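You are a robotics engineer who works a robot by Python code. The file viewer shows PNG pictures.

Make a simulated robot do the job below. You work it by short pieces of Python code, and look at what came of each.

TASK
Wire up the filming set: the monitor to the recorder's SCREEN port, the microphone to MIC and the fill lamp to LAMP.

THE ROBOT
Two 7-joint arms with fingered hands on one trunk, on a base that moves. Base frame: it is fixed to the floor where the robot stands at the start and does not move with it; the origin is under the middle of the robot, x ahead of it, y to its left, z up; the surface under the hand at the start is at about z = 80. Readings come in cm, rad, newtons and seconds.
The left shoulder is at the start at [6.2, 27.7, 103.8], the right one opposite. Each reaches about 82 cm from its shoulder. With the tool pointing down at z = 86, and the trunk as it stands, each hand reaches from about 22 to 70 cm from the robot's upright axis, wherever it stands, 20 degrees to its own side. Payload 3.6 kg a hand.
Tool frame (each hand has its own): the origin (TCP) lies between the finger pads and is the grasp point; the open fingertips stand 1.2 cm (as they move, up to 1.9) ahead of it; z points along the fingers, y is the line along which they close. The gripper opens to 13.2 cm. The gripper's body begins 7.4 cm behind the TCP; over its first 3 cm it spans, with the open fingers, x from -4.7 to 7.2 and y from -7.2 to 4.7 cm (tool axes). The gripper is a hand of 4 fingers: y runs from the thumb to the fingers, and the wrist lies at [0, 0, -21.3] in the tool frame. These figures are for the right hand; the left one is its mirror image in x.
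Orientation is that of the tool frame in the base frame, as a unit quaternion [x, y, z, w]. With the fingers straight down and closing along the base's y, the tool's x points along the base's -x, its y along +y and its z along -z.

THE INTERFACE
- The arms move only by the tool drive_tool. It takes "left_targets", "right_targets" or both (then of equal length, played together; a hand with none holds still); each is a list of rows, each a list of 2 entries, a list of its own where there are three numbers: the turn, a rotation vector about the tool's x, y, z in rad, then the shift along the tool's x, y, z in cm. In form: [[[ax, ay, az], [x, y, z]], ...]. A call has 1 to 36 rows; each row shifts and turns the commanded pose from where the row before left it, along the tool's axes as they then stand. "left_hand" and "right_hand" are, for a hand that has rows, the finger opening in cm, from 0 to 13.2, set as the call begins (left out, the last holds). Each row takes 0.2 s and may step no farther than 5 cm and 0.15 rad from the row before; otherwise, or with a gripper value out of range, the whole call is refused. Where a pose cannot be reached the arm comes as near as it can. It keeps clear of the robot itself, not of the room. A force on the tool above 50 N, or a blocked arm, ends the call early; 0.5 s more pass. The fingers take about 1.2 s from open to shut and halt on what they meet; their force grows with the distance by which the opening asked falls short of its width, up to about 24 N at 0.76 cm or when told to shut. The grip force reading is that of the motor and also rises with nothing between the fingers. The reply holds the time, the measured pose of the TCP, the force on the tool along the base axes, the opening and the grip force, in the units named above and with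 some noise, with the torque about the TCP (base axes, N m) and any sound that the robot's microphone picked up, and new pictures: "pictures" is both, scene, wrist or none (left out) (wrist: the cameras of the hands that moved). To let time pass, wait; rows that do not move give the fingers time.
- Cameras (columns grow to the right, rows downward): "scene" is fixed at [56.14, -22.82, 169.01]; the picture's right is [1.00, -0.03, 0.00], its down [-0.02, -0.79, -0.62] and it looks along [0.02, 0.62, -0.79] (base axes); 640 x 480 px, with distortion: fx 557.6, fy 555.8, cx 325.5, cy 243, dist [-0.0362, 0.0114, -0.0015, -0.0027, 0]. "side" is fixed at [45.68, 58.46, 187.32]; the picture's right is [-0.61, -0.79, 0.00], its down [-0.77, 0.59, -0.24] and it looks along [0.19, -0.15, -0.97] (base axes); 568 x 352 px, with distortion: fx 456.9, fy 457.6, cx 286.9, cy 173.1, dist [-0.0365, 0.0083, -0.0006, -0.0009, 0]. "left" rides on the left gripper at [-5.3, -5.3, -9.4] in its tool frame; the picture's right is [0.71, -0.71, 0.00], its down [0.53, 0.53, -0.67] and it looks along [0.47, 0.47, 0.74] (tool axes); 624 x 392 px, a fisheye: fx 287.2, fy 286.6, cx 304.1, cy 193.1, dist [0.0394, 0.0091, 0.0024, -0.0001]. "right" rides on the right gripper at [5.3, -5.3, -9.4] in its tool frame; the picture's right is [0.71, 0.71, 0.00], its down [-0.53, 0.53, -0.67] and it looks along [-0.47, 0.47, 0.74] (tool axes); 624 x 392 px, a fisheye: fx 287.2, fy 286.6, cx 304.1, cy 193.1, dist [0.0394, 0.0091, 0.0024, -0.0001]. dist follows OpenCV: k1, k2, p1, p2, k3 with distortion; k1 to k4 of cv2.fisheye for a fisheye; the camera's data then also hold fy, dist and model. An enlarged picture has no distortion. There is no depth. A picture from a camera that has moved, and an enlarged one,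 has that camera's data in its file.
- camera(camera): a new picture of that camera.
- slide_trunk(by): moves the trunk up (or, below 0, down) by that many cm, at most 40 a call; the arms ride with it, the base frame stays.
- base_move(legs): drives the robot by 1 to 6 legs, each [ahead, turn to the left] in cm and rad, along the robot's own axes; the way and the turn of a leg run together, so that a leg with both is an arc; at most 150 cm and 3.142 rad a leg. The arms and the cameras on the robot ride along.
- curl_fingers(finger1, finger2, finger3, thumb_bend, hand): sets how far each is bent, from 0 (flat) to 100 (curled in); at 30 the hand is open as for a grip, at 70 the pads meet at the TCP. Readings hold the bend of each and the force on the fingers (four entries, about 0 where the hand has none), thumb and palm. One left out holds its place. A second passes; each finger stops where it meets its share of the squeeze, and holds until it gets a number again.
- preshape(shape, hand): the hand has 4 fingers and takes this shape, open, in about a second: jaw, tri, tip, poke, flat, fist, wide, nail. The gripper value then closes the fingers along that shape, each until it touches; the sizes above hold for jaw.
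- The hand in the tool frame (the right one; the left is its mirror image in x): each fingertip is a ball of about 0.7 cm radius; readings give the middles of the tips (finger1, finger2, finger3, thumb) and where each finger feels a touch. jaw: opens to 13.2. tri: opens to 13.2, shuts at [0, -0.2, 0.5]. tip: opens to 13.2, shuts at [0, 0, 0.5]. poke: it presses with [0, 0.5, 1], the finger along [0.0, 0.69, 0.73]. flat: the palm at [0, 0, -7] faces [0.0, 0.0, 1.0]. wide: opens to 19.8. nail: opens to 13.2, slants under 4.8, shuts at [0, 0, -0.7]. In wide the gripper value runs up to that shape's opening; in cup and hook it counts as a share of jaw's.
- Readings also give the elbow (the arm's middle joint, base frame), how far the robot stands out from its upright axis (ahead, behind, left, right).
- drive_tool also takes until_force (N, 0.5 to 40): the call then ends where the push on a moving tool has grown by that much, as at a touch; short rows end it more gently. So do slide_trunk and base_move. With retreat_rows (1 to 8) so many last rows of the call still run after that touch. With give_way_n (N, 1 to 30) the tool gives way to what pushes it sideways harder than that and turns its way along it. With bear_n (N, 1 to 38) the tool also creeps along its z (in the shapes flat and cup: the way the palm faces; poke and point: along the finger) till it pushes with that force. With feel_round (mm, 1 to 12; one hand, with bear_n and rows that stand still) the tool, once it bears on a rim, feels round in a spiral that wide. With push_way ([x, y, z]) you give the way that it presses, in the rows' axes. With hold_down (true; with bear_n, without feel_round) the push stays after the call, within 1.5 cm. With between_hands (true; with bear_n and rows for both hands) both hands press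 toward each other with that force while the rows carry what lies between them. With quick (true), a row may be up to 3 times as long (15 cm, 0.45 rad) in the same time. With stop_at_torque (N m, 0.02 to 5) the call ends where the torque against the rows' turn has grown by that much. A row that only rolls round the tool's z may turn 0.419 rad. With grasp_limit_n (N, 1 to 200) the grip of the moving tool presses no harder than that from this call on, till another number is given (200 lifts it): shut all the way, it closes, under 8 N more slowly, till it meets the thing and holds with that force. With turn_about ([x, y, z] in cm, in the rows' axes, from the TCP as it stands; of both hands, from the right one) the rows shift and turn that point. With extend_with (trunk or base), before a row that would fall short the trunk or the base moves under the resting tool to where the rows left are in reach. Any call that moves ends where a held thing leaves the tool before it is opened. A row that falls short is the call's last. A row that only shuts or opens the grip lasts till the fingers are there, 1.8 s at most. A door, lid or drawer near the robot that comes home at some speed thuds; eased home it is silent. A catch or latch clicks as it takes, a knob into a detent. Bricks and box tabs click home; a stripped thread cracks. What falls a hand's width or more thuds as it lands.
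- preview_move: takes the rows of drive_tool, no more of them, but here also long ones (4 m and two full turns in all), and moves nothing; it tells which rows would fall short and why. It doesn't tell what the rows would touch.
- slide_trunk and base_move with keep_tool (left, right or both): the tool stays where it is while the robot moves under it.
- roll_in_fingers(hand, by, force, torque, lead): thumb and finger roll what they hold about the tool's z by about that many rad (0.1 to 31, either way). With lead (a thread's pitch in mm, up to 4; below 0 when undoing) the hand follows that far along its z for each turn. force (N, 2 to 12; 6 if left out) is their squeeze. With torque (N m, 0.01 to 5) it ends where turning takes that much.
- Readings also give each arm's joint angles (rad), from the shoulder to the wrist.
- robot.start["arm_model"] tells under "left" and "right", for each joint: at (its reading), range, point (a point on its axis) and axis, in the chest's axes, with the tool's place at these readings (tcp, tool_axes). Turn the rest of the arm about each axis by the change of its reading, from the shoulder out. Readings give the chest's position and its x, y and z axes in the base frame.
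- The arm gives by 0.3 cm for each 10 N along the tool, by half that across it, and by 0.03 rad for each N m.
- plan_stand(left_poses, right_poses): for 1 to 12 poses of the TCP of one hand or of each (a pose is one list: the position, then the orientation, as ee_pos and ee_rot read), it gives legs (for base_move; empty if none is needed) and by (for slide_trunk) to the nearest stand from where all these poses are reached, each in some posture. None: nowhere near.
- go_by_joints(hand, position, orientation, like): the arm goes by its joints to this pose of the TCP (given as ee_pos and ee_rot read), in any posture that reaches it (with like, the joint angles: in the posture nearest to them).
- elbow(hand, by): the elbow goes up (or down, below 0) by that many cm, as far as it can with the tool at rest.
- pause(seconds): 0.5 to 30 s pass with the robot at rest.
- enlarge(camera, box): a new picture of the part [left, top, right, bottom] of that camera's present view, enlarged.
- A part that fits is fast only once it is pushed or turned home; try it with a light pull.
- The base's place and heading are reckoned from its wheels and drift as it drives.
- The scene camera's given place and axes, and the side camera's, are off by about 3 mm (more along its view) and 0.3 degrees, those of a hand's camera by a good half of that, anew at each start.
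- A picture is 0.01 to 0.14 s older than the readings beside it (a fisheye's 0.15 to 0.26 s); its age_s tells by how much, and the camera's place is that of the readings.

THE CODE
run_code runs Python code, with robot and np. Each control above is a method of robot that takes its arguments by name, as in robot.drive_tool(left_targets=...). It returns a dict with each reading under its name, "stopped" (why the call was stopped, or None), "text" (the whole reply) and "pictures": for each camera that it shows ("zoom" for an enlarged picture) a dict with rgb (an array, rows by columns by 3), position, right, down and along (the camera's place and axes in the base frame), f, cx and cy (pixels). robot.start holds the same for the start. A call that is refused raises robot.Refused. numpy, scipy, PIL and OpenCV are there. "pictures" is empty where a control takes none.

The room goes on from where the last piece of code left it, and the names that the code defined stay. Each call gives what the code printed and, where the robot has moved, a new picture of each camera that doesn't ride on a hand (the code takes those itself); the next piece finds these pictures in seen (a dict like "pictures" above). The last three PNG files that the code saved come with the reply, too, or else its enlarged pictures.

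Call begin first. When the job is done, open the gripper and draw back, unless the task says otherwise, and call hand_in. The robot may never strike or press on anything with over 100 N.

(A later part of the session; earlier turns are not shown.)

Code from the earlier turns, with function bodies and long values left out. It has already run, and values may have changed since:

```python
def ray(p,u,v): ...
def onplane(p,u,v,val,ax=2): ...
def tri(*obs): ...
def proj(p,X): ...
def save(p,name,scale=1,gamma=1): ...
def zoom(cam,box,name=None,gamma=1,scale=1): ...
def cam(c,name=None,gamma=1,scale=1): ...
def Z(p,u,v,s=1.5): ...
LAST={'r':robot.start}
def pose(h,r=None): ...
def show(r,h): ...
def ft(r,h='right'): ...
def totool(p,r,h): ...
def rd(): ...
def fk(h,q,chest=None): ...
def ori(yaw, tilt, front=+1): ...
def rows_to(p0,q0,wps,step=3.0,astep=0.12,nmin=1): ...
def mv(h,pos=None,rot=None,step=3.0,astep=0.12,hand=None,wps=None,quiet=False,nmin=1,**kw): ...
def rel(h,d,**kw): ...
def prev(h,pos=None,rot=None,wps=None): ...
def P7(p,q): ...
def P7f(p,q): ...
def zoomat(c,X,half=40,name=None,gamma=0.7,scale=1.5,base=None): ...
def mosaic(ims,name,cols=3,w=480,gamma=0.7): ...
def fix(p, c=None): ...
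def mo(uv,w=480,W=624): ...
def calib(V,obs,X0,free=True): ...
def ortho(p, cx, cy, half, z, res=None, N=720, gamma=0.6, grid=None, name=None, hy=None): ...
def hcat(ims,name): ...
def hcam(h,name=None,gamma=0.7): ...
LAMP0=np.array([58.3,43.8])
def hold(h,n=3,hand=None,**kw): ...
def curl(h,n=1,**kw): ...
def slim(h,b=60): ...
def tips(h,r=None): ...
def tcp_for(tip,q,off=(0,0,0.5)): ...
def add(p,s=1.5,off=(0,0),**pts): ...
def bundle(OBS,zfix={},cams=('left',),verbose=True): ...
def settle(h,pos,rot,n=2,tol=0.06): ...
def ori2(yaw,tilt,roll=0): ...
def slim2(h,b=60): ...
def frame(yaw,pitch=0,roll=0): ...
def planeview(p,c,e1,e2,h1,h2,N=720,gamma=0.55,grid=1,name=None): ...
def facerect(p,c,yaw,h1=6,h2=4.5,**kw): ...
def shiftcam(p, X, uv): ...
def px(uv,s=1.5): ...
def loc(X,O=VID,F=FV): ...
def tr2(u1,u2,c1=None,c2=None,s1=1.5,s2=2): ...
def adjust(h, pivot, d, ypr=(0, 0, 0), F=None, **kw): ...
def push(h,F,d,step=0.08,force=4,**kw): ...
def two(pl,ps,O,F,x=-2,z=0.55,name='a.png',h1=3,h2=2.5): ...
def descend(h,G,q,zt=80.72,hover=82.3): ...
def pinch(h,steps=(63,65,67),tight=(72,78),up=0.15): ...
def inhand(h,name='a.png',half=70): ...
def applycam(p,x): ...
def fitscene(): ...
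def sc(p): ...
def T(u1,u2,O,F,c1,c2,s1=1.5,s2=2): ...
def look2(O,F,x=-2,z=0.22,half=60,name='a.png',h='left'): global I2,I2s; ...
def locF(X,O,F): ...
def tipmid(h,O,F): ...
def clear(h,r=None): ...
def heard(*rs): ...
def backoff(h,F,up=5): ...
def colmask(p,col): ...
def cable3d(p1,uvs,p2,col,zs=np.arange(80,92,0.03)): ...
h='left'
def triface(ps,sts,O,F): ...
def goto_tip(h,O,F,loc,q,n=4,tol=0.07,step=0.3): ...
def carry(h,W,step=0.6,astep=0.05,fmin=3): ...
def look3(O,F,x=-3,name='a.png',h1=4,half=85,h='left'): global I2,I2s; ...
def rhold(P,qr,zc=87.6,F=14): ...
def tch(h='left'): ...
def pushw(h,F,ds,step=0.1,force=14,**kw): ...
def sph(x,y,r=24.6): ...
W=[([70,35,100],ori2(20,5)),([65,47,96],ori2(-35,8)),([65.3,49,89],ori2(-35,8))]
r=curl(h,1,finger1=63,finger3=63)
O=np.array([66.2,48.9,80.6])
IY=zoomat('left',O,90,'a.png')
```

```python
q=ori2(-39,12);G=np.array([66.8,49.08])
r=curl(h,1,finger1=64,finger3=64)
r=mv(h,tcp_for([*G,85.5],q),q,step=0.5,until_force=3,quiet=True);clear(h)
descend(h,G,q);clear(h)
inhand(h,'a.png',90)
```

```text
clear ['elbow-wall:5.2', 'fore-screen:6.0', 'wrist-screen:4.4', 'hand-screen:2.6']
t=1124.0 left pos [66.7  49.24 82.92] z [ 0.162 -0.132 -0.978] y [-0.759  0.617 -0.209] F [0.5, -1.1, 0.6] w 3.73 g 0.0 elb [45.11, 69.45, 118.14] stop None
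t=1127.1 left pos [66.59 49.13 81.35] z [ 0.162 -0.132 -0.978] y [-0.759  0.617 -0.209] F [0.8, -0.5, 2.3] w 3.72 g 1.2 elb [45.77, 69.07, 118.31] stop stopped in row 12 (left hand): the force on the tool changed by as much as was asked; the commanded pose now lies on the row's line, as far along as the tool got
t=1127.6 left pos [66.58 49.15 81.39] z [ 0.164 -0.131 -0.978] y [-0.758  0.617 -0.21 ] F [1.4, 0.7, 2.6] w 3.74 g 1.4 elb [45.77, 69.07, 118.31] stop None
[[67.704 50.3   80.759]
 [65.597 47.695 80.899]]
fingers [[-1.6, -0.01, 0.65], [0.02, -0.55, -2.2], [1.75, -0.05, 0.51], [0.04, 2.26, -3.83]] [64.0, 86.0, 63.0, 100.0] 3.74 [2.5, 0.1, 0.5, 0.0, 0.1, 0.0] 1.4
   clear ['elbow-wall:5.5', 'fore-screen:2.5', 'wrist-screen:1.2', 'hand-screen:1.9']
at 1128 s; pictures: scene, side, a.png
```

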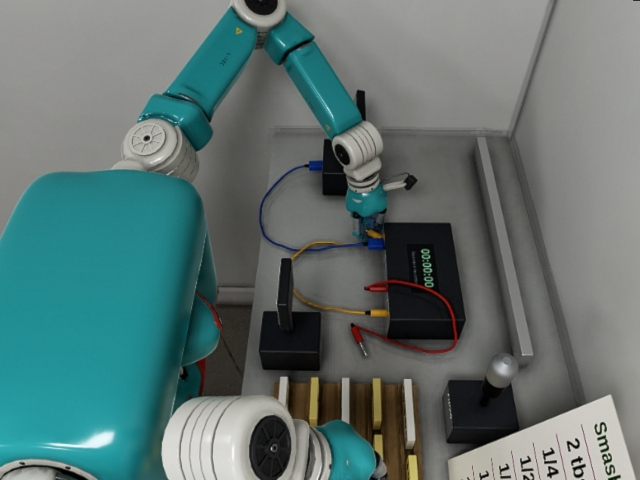

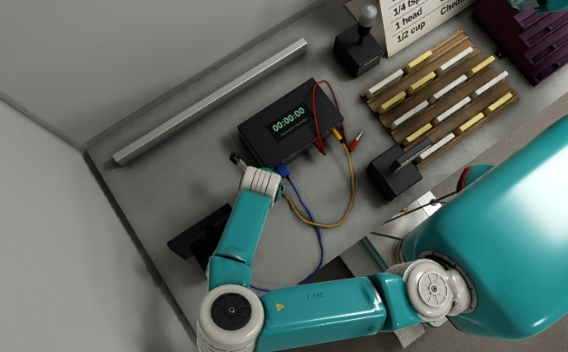

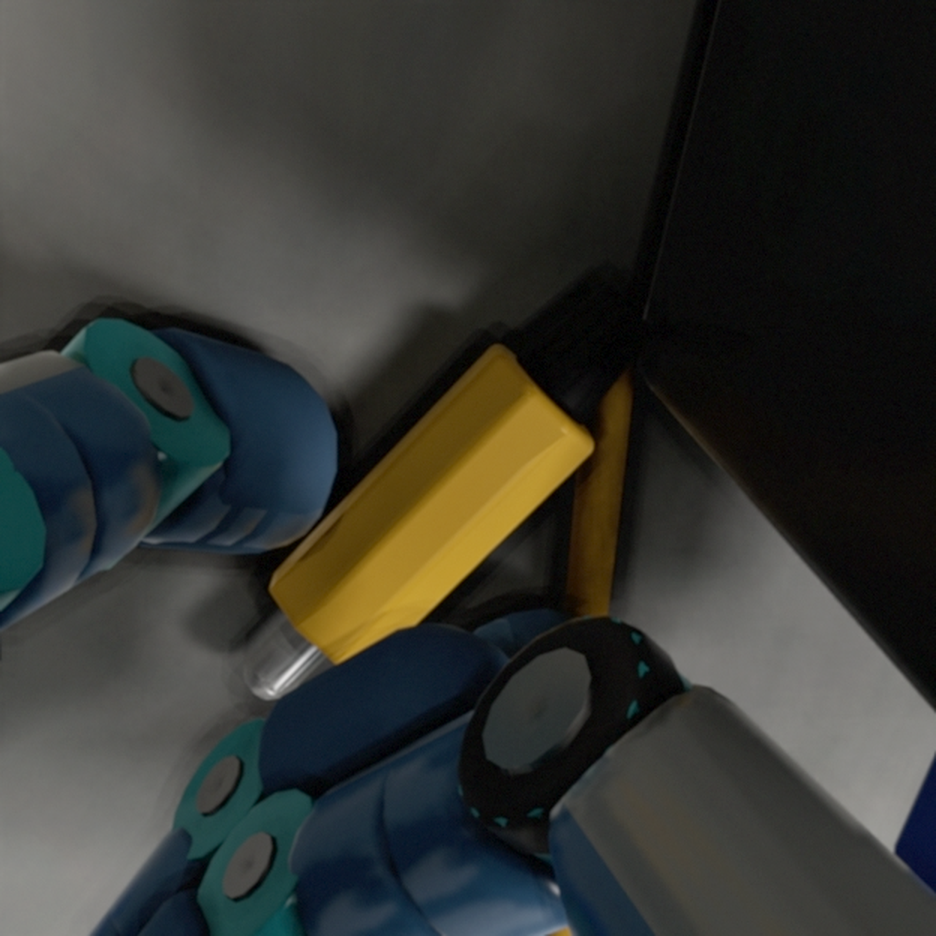

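```python
pinch(h,steps=(66,67,69,70),tight=(73,78),up=0.15)
W=[([63,50,83.6],ori2(-50,8)),([59,51,83.6],ori2(-80,4)),([56.5,51.5,83],ori2(-102,2))]
prev(h,wps=W+[([56.5,51.5,81.4],ori2(-102,2))])
ok=carry(h,W,step=0.4)
zoomat('scene',[56,44,84],130,'a.png');ID=zoomat('side',[55,45,82],100,'b.png');hcam('left','c.png')
```

```text
t=1128.3 left pos [66.57 49.13 81.34] z [ 0.161 -0.135 -0.978] y [-0.759  0.617 -0.21 ] F [-0.4, -0.4, 2.2] w 3.72 g 0.7 elb [45.77, 69.07, 118.31] stop stopped in row 2 (left hand): the held thing left the tool; the commanded pose is now the measured one
66 [-1.51, -0.07, 0.51] [1.51, 0.02, 0.52] [0.3, 0.1, 0.6, 0.0, 0.1, 0.0] [0.0, 0.9, 1.3]
67 [-1.31, -0.01, 0.54] [1.19, 0.02, 0.55] [0.8, 0.0, 1.0, 0.0, 0.0, 0.1] [-1.3, -0.6, 1.4]
69 [-1.26, 0.04, 0.69] [1.0, 0.02, 0.72] [5.8, 0.0, 4.5, 0.0, 0.0, 0.1] [-1.5, 1.2, 5.2]
70 [-1.36, 0.04, 0.57] [0.8, -0.02, 0.62] [6.2, 0.1, 3.5, 0.0, 0.0, 0.0] [-1.1, -1.1, 3.1]
[-1.46, 0.01, 0.76] [0.61, -0.01, 0.45] [3.6, 0.0, 3.4, 0.0, 0.1, 0.0] [-0.1, 0.3, -0.8]
fingers [[-0.94, 0.0, 0.48], [0.04, -0.56, -2.29], [-0.18, 0.01, -0.28], [0.04, 2.28, -3.76]] [68.0, 88.0, 76.0, 100.0] 3.48 [0.1, 0.0, 0.0, 0.0, 0.0, 0.0] 0.0
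every row is in reach
left fingertips at the last pose, as now bent (base frame): [[57.3, 51.5, 80.9], [56.3, 51.2, 83.7], [56.6, 51.7, 81.7], [56.9, 54.1, 85.1]]
[62.9 50.1 83.6] [0.0, 0.0, 0.0] [-0.94, 0.0, 0.48] [-0.12, 0.1, 0.07] []
   clear ['elbow-wall:4.2', 'fore-screen:4.0', 'wrist-screen:2.4', 'hand-screen:1.5', 'cam-screen:5.7']
HALT
at 1143 s; pictures: scene, side, a.png, b.png, c.png
```

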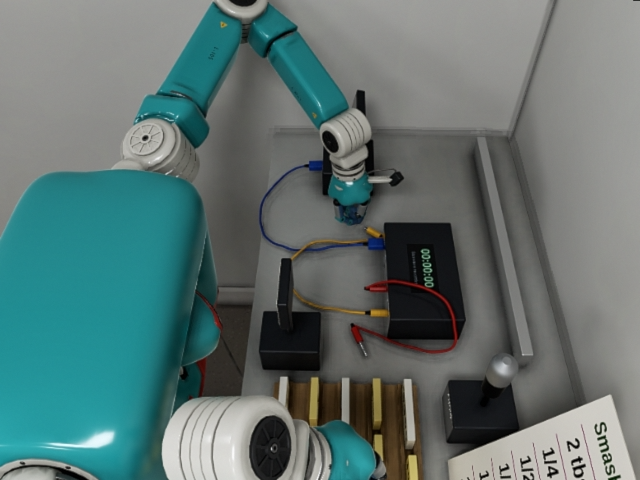

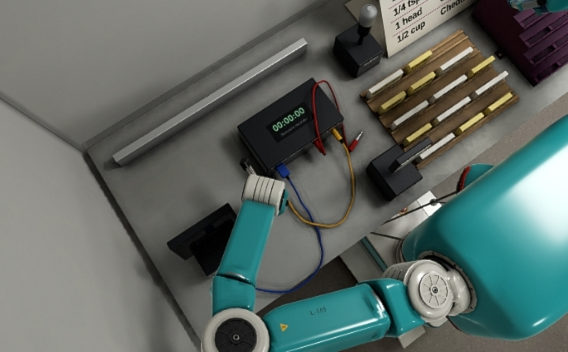

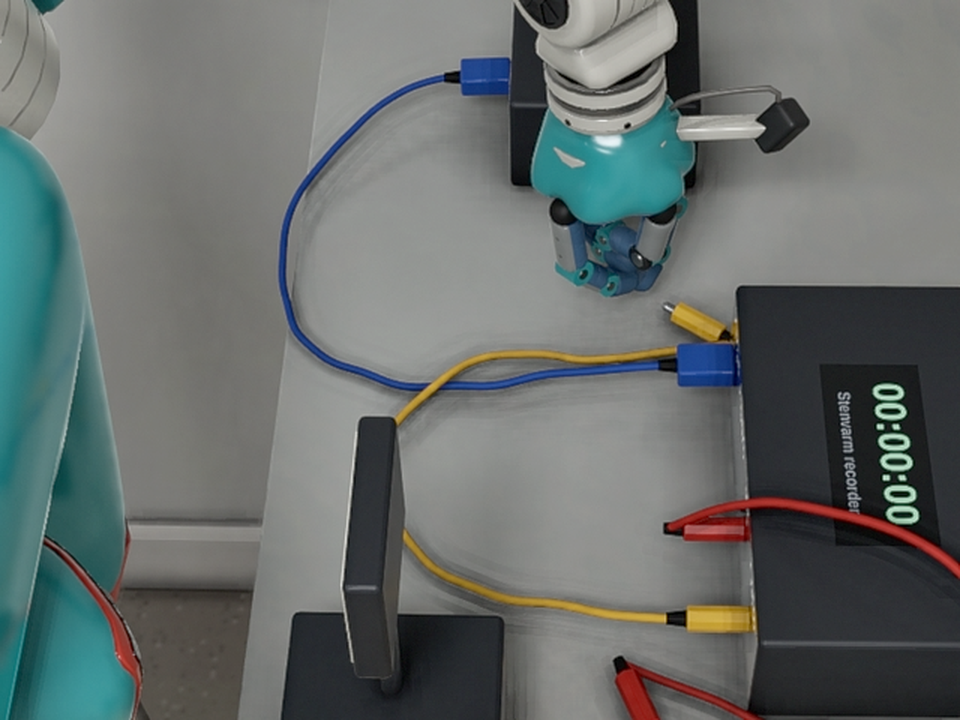

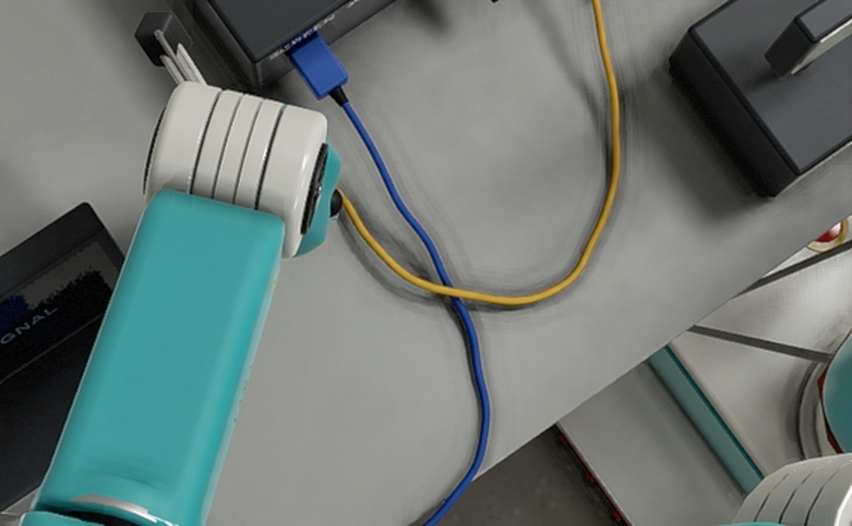

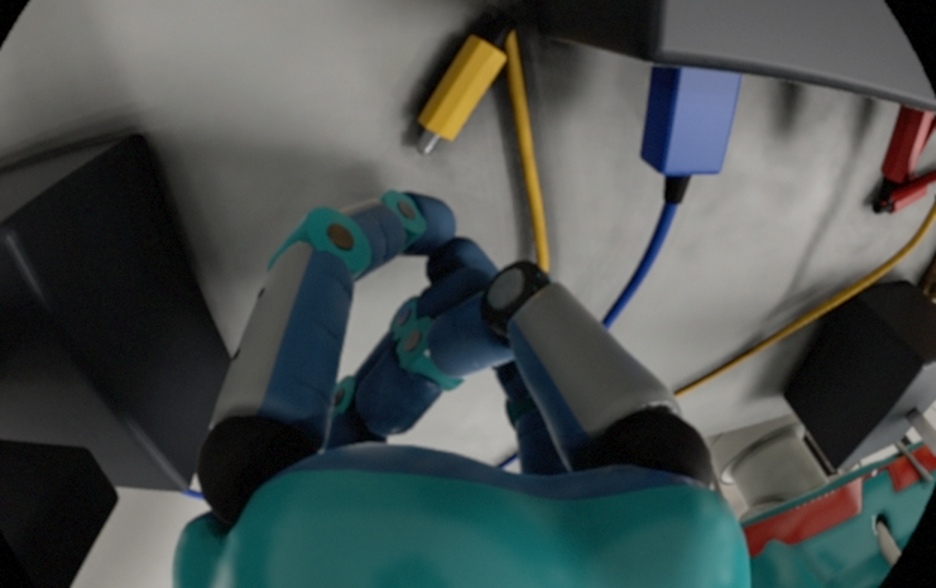

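```python
r=curl(h,2,finger1=64,finger3=64);ft(r,h)
q=ori2(-39,12)
r=mv(h,[64.5,49.6,86],q,step=0.6,until_force=3,quiet=True)
settle(h,tcp_for([66.4,49.3,84.3],q),q);clear(h)
O=np.array([67.2,48.7,80.6]);IY=zoomat('left',O,80);IS=sc(zoomat('scene',O,53))
hcat([ortho(IY,67,48.7,3.5,80.6,grid=0.5),ortho(IS,67,48.7,3.5,80.6,grid=0.5)],'a.png')
```

```text
fingers [[-1.6, -0.08, 0.51], [0.04, -0.56, -2.29], [1.71, 0.02, 0.51], [0.04, 2.28, -3.76]] [64.0, 87.0, 64.0, 100.0] 3.65 [0.0, 0.0, 0.0, 0.0, 0.1, 0.0] 0.1
t=1149.9 left pos [66.36 49.47 84.75] z [ 0.156 -0.124 -0.98 ] y [-0.762  0.616 -0.199] F [0.4, 0.8, -0.4] w 3.64 g 0.0 elb [43.58, 69.64, 119.03] stop None
   clear ['elbow-wall:4.9', 'fore-screen:4.8', 'wrist-screen:3.2', 'hand-screen:2.0']
at 1150 s; pictures: scene, side, a.png
```

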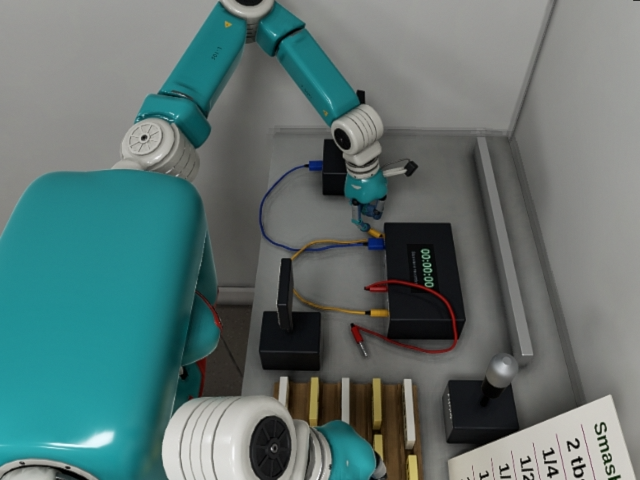

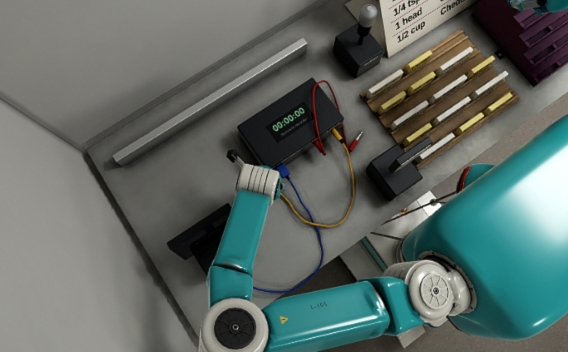

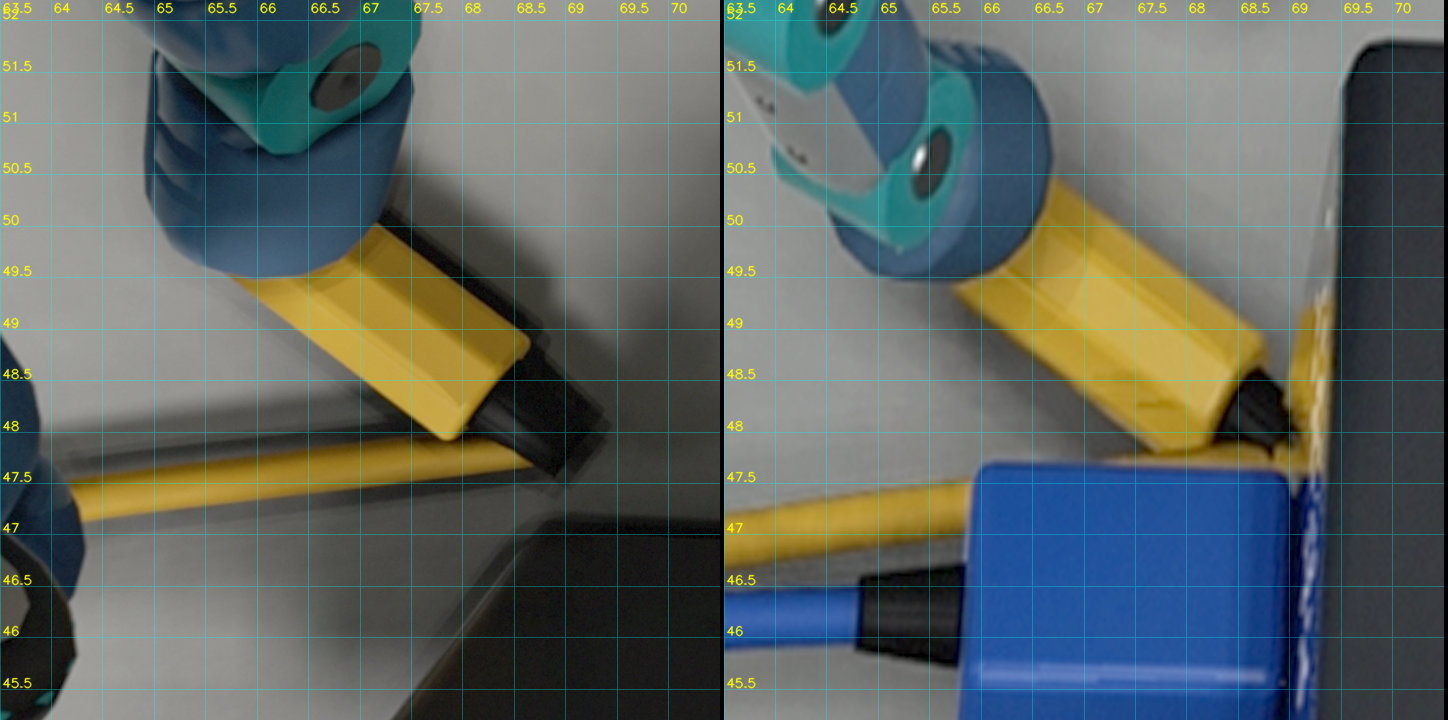

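```python
def pinch2(h,up=0.12,lift=0.6,tight=(73,)):
    z0=pose(h)[0][2]
    for i in range(2):
        r=rel(h,[0,0,up],nmin=2,quiet=True)
        if not r['stopped']: break
    hold(h,1,grasp_limit_n=12)
    for b in (65,67,68,69,70):
        r=curl(h,1,finger1=b,finger3=b);print(b,r[h+'_fingertips'][0],r[h+'_fingertips'][2],r[h+'_finger forces'][:3],r[h+'_contact_force'],tch(h))
    r=rel(h,[0,0,lift],step=0.2,nmin=2,quiet=True);hold(h,1,grasp_limit_n=200)
    for b in tight:
        r=curl(h,1,finger1=b,finger3=b);print(b,r[h+'_fingertips'][0],r[h+'_fingertips'][2],r[h+'_finger forces'][:3],r[h+'_contact_force'],tch(h))
    rd()
q=ori2(-36.5,11);G=np.array([66.65,49.62])
descend(h,G,q,zt=80.85);clear(h)
pinch2(h)
inhand(h,'a.png',90)
```

```text
t=1153.2 left pos [66.52 49.57 82.81] z [ 0.15  -0.112 -0.982] y [-0.788  0.587 -0.187] F [1.1, -0.4, 0.2] w 3.67 g 0.0 elb [45.18, 69.48, 118.4] stop None
t=1156.2 left pos [66.5  49.61 81.37] z [ 0.159 -0.111 -0.981] y [-0.792  0.578 -0.194] F [-0.2, -0.4, 1.5] w 3.67 g 0.5 elb [45.69, 69.6, 117.99] stop None
[[67.587 50.8   80.892]
 [65.558 48.183 80.859]]
fingers [[-1.6, -0.08, 0.51], [0.04, -0.56, -2.29], [1.71, 0.02, 0.51], [0.04, 2.28, -3.76]] [64.0, 88.0, 64.0, 100.0] 3.67 [0.0, 0.1, 0.9, 0.0, 0.1, 0.1] 0.5
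   clear ['elbow-wall:5.3', 'fore-screen:2.3', 'wrist-screen:1.0', 'hand-screen:1.6', 'cam-screen:5.9']
65 [-1.48, 0.04, 0.43] [1.49, 0.09, 0.64] [0.0, 0.0, 0.1] [-0.4, 0.3, 0.1] []
67 [-1.31, -0.1, 0.6] [1.13, 0.0, 0.38] [0.9, 0.1, 0.8] [0.4, 0.6, 0.3] ['left_touch: [[-0.57, -0.01, 0.68], -, [0.63, 0.02, 0.63], -]']
68 [-0.93, 0.02, 0.55] [1.15, 0.06, 0.7] [2.8, 0.0, 3.6] [0.2, -1.0, 1.5] ['left_touch: [[-0.46, -0.03, 0.77], -, [0.77, 0.05, 0.87], -]']
69 [-1.1, 0.05, 0.77] [0.98, -0.03, 0.61] [4.3, 0.0, 4.5] [-0.9, 0.3, 1.7] ['left_touch: [[-0.78, 0.06, 0.83], -, [0.57, -0.01, 0.67], -]']
70 [-0.91, 0.0, 0.52] [1.13, 0.01, 0.73] [4.9, 0.1, 5.1] [-0.9, 0.0, 3.3] ['left_touch: [[-0.49, 0.07, 0.77], -, [0.72, 0.0, 0.8], -]']
73 [-0.95, 0.04, 0.58] [1.17, 0.0, 0.65] [5.1, 0.0, 5.0] [0.3, 0.5, 0.6] ['left_touch: [[-0.62, 0.05, 0.8], -, [0.65, 0.0, 0.83], -]']
at 1166 s; pictures: scene, side, a.png
```

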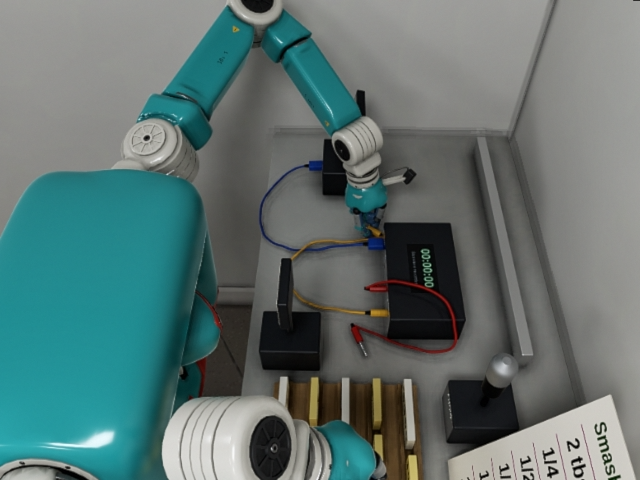

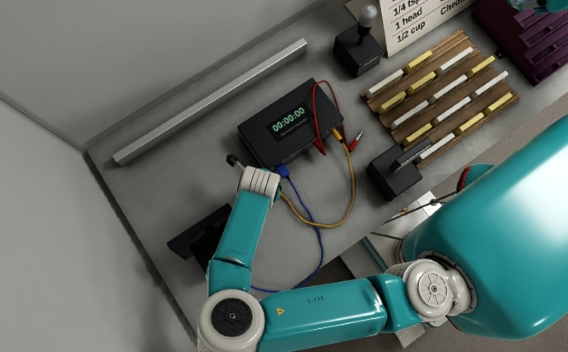

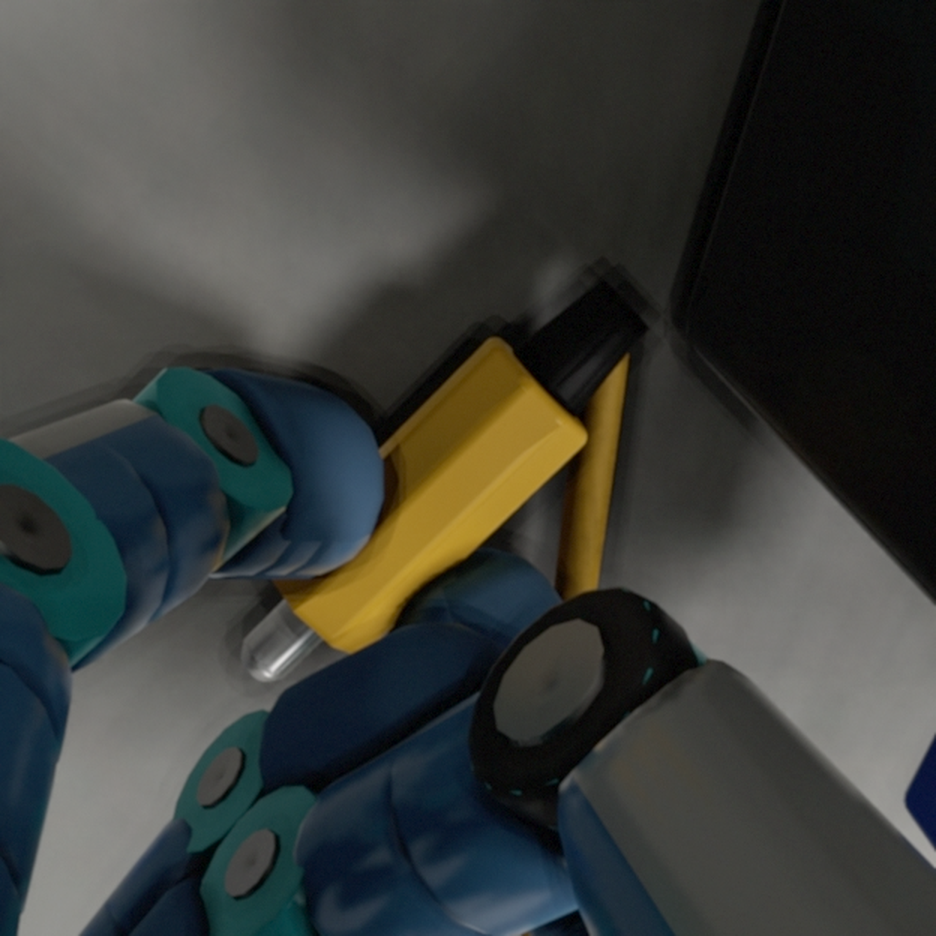

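```python
W=[([65.3,50.2,83],ori2(-45,8)),([62,50.7,83.3],ori2(-75,5)),([59,51.2,83.3],ori2(-95,3)),([56.5,51.5,82.6],ori2(-102,3))]
ok=carry(h,W,step=0.4)
zoomat('scene',[56,44,84],130,'a.png');ID=zoomat('side',[55,45,82],100,'b.png');hcam('left','c.png')
```

```text
[65.3 50.1 83. ] [5.1, 0.0, 5.0] [-0.95, 0.04, 0.58] [0.15, -0.07, -0.61] []
   clear ['elbow-wall:5.0', 'fore-screen:3.5', 'wrist-screen:1.9', 'hand-screen:1.5']
[62.  50.8 83.2] [5.2, 0.0, 4.9] [-0.95, 0.04, 0.58] [-0.24, -0.16, -0.15] []
   clear ['elbow-wall:4.4', 'fore-screen:3.7', 'wrist-screen:2.1', 'hand-screen:1.2']
[59.1 51.1 83.5] [5.1, 0.0, 4.9] [-0.95, 0.04, 0.58] [-0.03, 0.18, -0.72] []
   clear ['upper-wall:5.7', 'elbow-wall:3.7', 'fore-screen:4.5', 'wrist-screen:2.9', 'hand-screen:2.1']
[56.6 51.4 82.4] [5.0, 0.0, 4.9] [-0.95, 0.04, 0.58] [0.2, 0.05, -0.29] []
   clear ['upper-wall:5.1', 'elbow-wall:3.1', 'fore-screen:4.9', 'fore-wall:5.4', 'wrist-screen:3.3', 'hand-screen:3.2']
at 1176 s; pictures: scene, side, a.png, b.png, c.png
```

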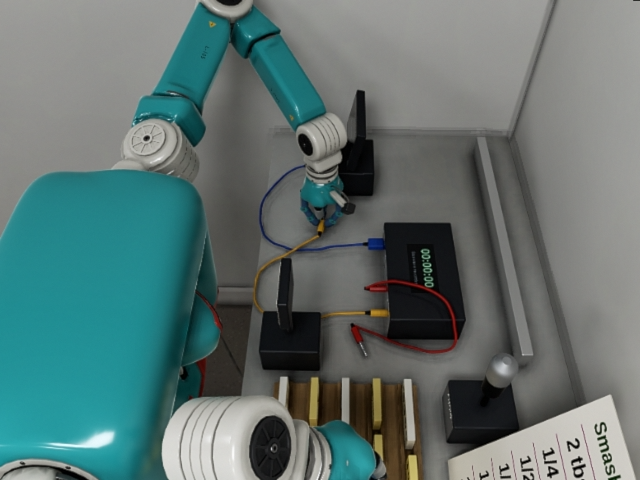

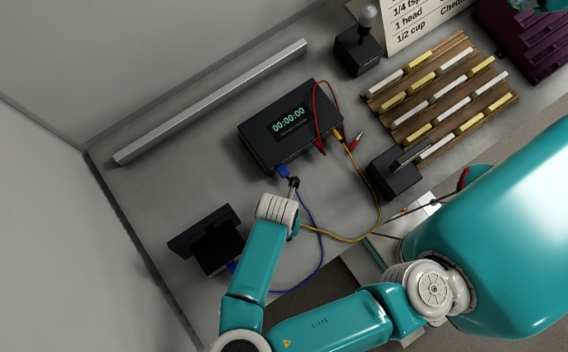

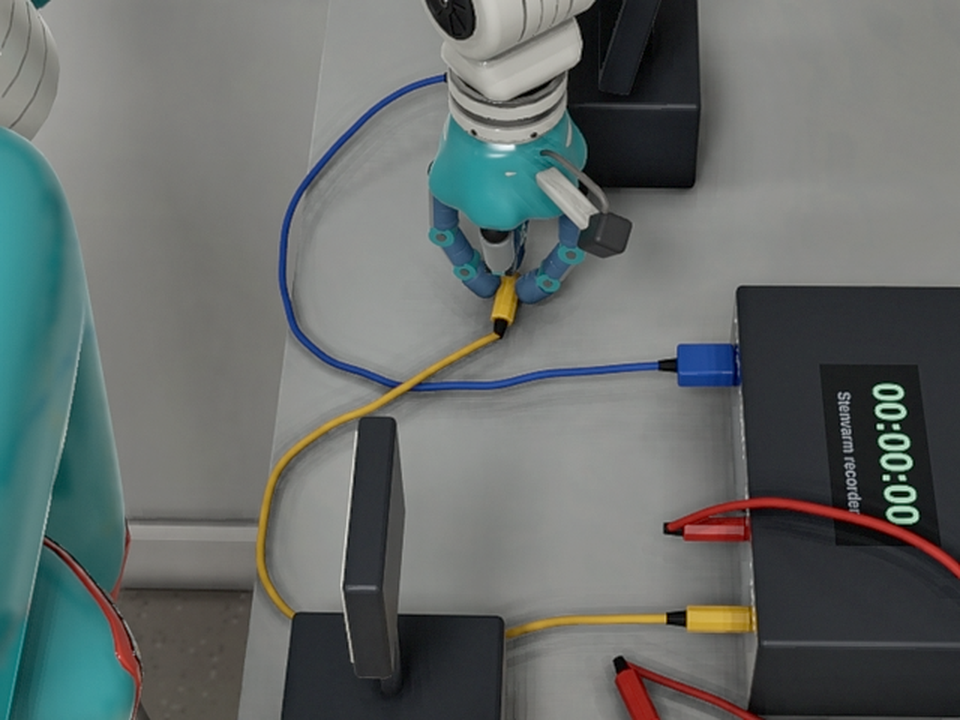

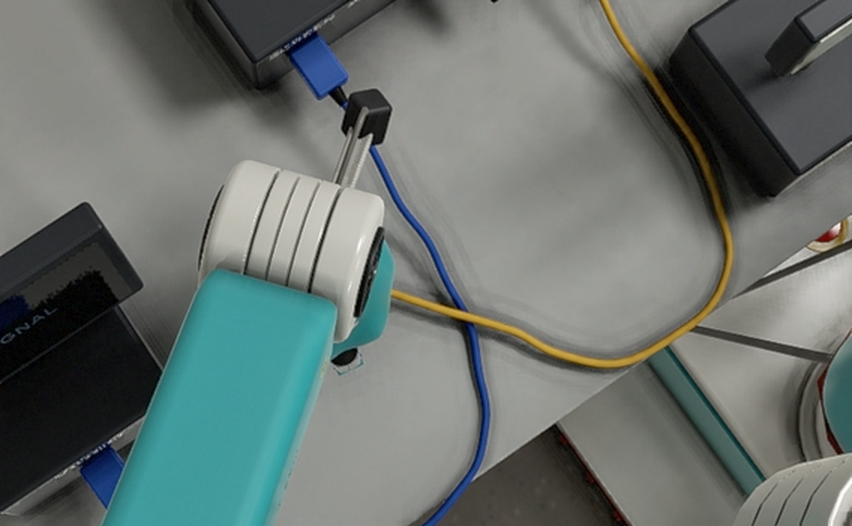

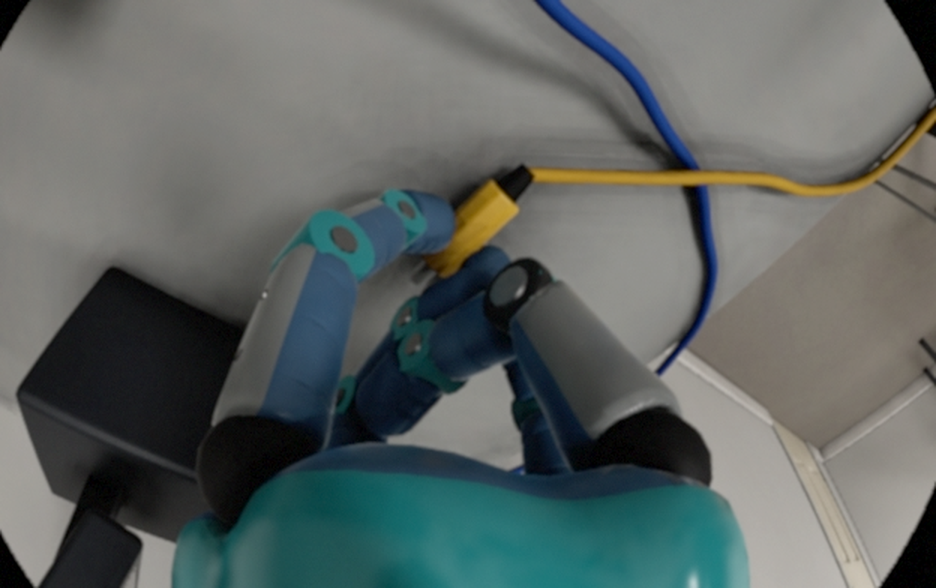

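```python
W=[([55.2,53,82.3],ori2(-105,3))]
prev(h,wps=W)
ok=carry(h,W,step=0.4)
r=rel(h,[0,0,-1.2],step=0.12,until_force=2);clear(h)
r=curl(h,1,finger1=66,finger3=66);r=curl(h,1,finger1=62,finger3=62)
r=mv(h,[56,52,86],None,step=0.5,until_force=3)
r=mv(h,[60,44,98],ori2(-60,5),step=1.0,until_force=3);clear(h)
IS=sc(zoomat('scene',[56,44,84],130,'a.png'));ortho(IS,55,43,14,80.4,name='b.png');hcam('left','c.png')
```

```text
every row is in reach
left fingertips at the last pose, as now bent (base frame): [[56.1, 52.9, 81.7], [55.0, 52.7, 84.7], [54.1, 53.4, 81.6], [55.7, 55.6, 86.0]]
[55.1 53.2 82.3] [5.1, 0.0, 4.9] [-0.95, 0.04, 0.58] [-0.02, 0.18, -0.18] []
   clear ['upper-wall:4.4', 'elbow-wall:2.4', 'fore-screen:4.9', 'fore-wall:4.7', 'wrist-screen:3.3', 'hand-screen:3.2']
t=1180.8 left pos [55.06 53.21 81.65] z [-0.016 -0.042 -0.999] y [ 0.253  0.966 -0.045] F [1.1, -1.0, 2.9] w 3.59 g 6.4 elb [37.95, 72.3, 117.56] stop stopped in row 9 (left hand): the force on the tool changed by as much as was asked; the commanded pose now lies on the row's line, as far along as the tool got
   clear ['upper-wall:4.5', 'elbow-wall:2.5', 'fore-screen:4.6', 'fore-wall:4.8', 'wrist-screen:3.0', 'hand-screen:3.2']
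t=1185.1 left pos [55.92 51.91 85.84] z [-0.015 -0.042 -0.999] y [ 0.252  0.967 -0.045] F [-0.1, -0.6, -0.1] w 3.75 g 0.0 elb [37.62, 72.2, 118.35] stop None
t=1191.6 left pos [60.   44.12 98.03] z [ 0.041 -0.076 -0.996] y [-0.493  0.865 -0.086] F [-0.6, -0.1, -0.4] w 3.74 g 0.1 elb [42.32, 69.02, 122.47] stop None
   clear ['elbow-wall:5.5']
at 1192 s; pictures: scene, side, a.png, b.png, c.png
```

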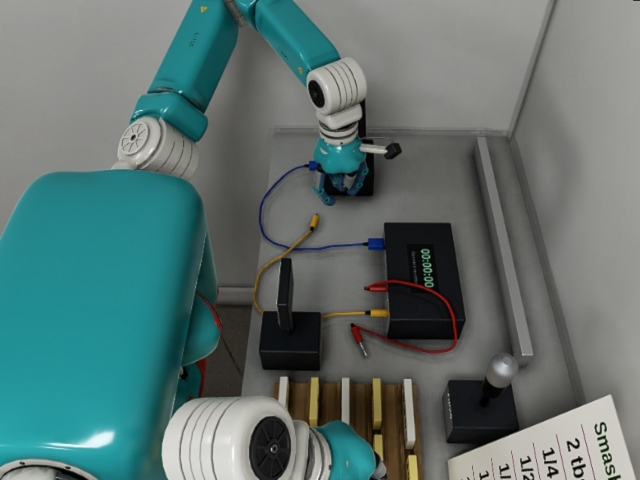

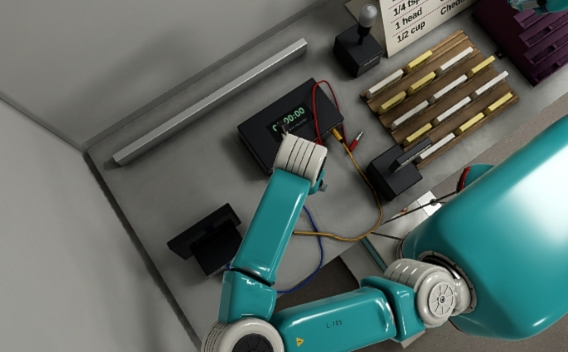

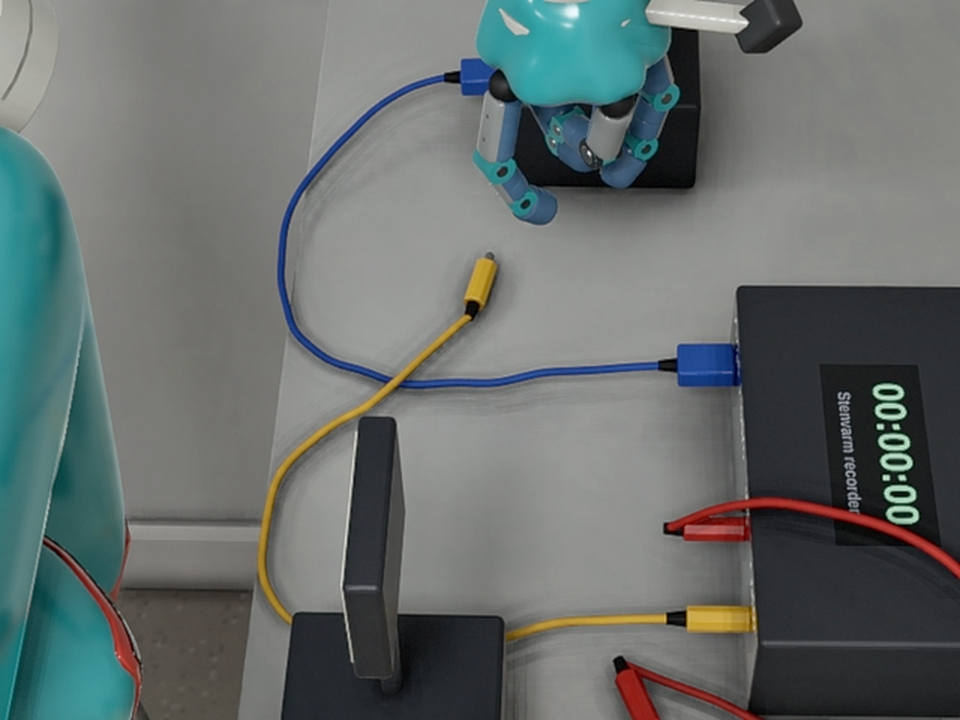

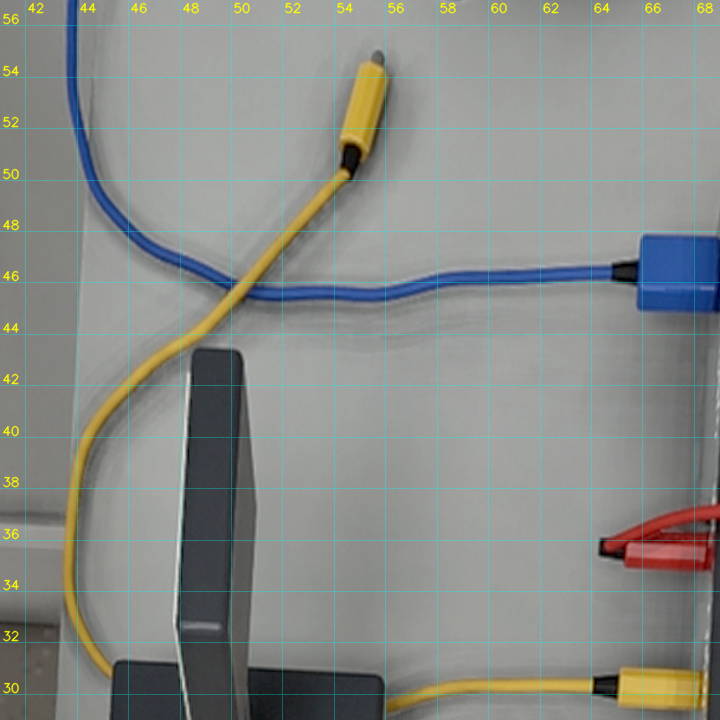

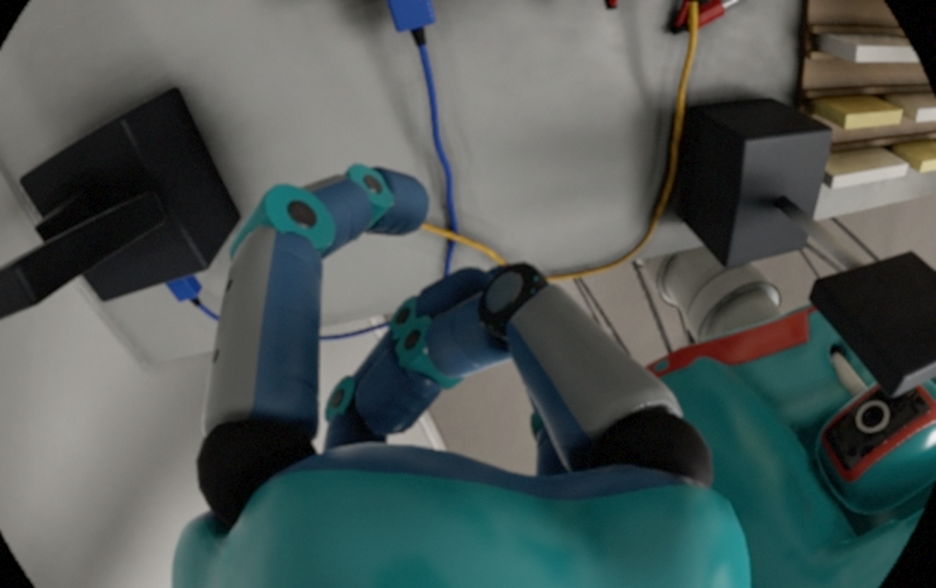

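```python
print('LAMP0',LAMP0 if 'LAMP0' in globals() else None)
IS=sc(zoomat('scene',[51,24,92],90,'a.png'))
hcat([ortho(IS,51,23.5,7,101.3),ortho(IS,51,23.5,7,86.7)],'b.png')
ql=ori(-2.9,0,-1);print(ql.as_matrix())
prev(h,wps=[([58,36,108],ql),([50.9,23.4,108],ql),([50.9,23.4,99.8],ql),([50.9,23.4,105],ql),([57,39.5,105],ql),([57,40.7,99.8],ql)])
```

```text
LAMP0 [58.3 43.8]
[[-0.999  0.051  0.   ]
 [ 0.051  0.999  0.   ]
 [ 0.     0.    -1.   ]]
every row is in reach
left fingertips at the last pose, as now bent (base frame): [[59.1, 40.6, 99.4], [57.1, 40.1, 102.2], [55.1, 40.8, 99.2], [57.2, 43.0, 103.6]]
at 1192 s; pictures: scene, side, a.png, b.png
```

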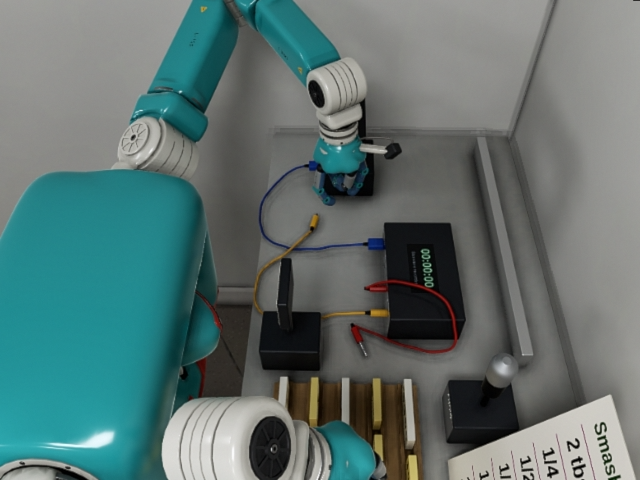

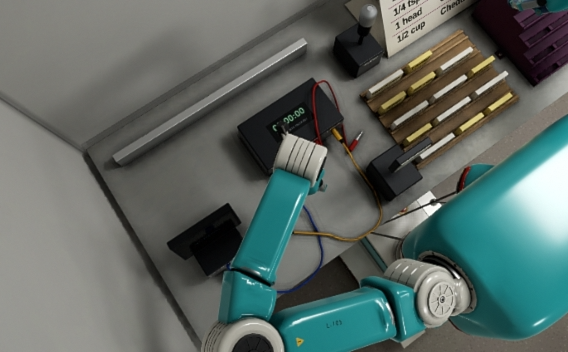

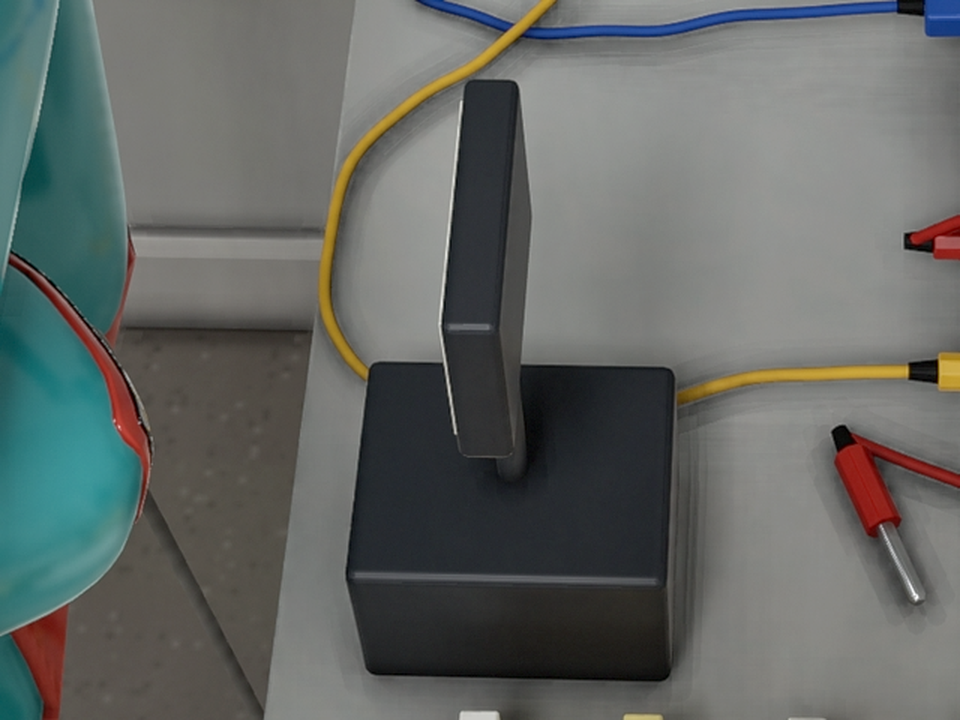

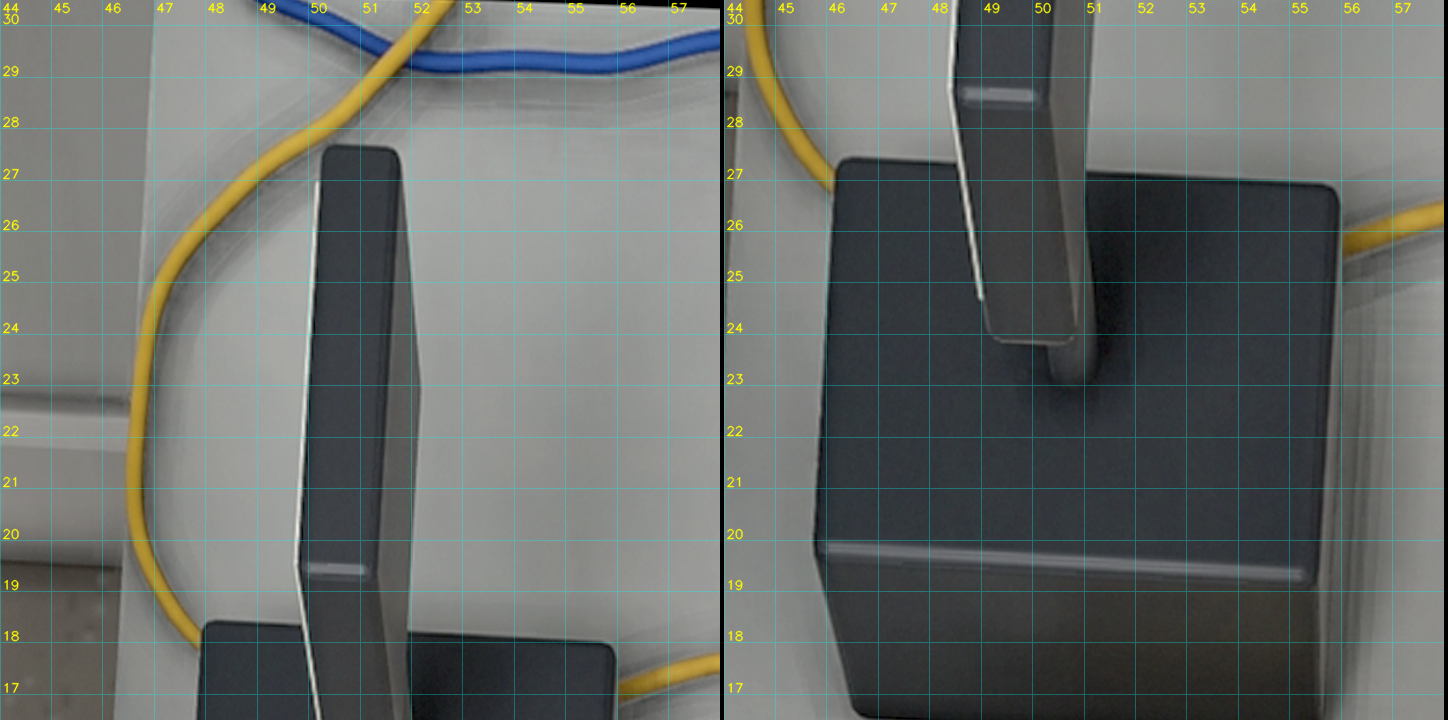

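```python
ql=ori(-3.1,0,-1)
r=mv(h,[58,36,108],ql,step=1.5,astep=0.1,until_force=4)
r=robot.preshape(shape='jaw',hand=h);LAST['r']=r;r=hold(h,8,hand=13);ft(r,h)
r=mv(h,[50.8,23.5,108],ql,step=1.5,until_force=4)
settle(h,[50.8,23.5,104],ql)
r=mv(h,[50.8,23.5,99.3],ql,step=0.5,until_force=3);rd();show(LAST['r'],h)
zoomat('scene',[51,24,98],110,'a.png')
for i in range(4):
    r=hold(h,8,hand=0,grasp_limit_n=200);ft(r,h);print(r[h+'_contact_force'],r['stopped'])
    if r[h+'_grasp_force']>22: break
rd();print(tch());zoomat('scene',[51,24,98],110,'b.png')
```

```text
t=1197.3 left pos [ 58.02  36.08 108.03] z [ 0.008 -0.004 -1.   ] y [ 0.052  0.999 -0.004] F [0.7, -1.6, -0.2] w 3.77 g 0.0 elb [46.91, 62.86, 128.26] stop None
jaw [[-7.17, 0.0, 0.45], [-0.01, 7.18, 0.52], [7.14, -0.01, 0.5], [-0.04, -7.25, 0.47]] [31.0, 31.0, 30.0, 31.0] 12.92 [0.1, 0.0, 0.0, 0.0, 0.0, 0.1] 0.0
t=1206.4 left pos [ 50.71  23.38 108.08] z [-0.004  0.002 -1.   ] y [0.056 0.998 0.002] F [-0.2, 0.4, -0.3] w 12.92 g 0.2 elb [50.21, 52.22, 133.29] stop None
t=1209.0 left pos [ 50.78  23.54 104.05] z [ 0.006 -0.    -1.   ] y [0.048 0.999 0.   ] F [0.0, 0.1, 0.5] w 12.92 g 0.2 elb [51.57, 51.67, 132.57] stop None
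t=1211.5 left pos [50.82 23.7  99.19] z [ 0.004  0.002 -1.   ] y [0.056 0.998 0.002] F [0.3, 0.0, 0.2] w 12.92 g 0.0 elb [53.09, 50.19, 131.03] stop None
t=1212.0 left pos [50.82 23.7  99.21] z [ 0.004  0.002 -1.   ] y [0.056 0.998 0.002] F [0.4, -0.6, 0.3] w 12.92 g 0.1 elb [53.09, 50.19, 131.03] stop None
jaw [[-1.52, 0.03, 0.53], [0.03, 4.8, 0.57], [1.62, 0.05, 0.64], [0.0, -5.13, 0.57]] [65.0, 45.0, 64.0, 44.0] 6.13 [0.0, 0.1, 0.9, 0.0, 0.0, 0.0] 0.0
[-1.2, -0.3, 0.0] None
jaw [[-0.9, 0.05, 0.52], [0.04, 4.5, 0.51], [1.45, -0.07, 0.59], [-0.01, -4.72, 0.49]] [69.0, 47.0, 66.0, 45.0] 5.56 [21.6, 20.7, 22.7, 0.0, 23.5, 0.0] 24.1
[-0.2, -1.1, 0.4] None
['left_touch: [[-0.62, 0.02, 0.55], [0.02, 4.11, 0.43], [1.22, -0.03, 0.58], [-0.01, -4.4, 0.47]]']
at 1219 s; pictures: scene, side, a.png, b.png
```

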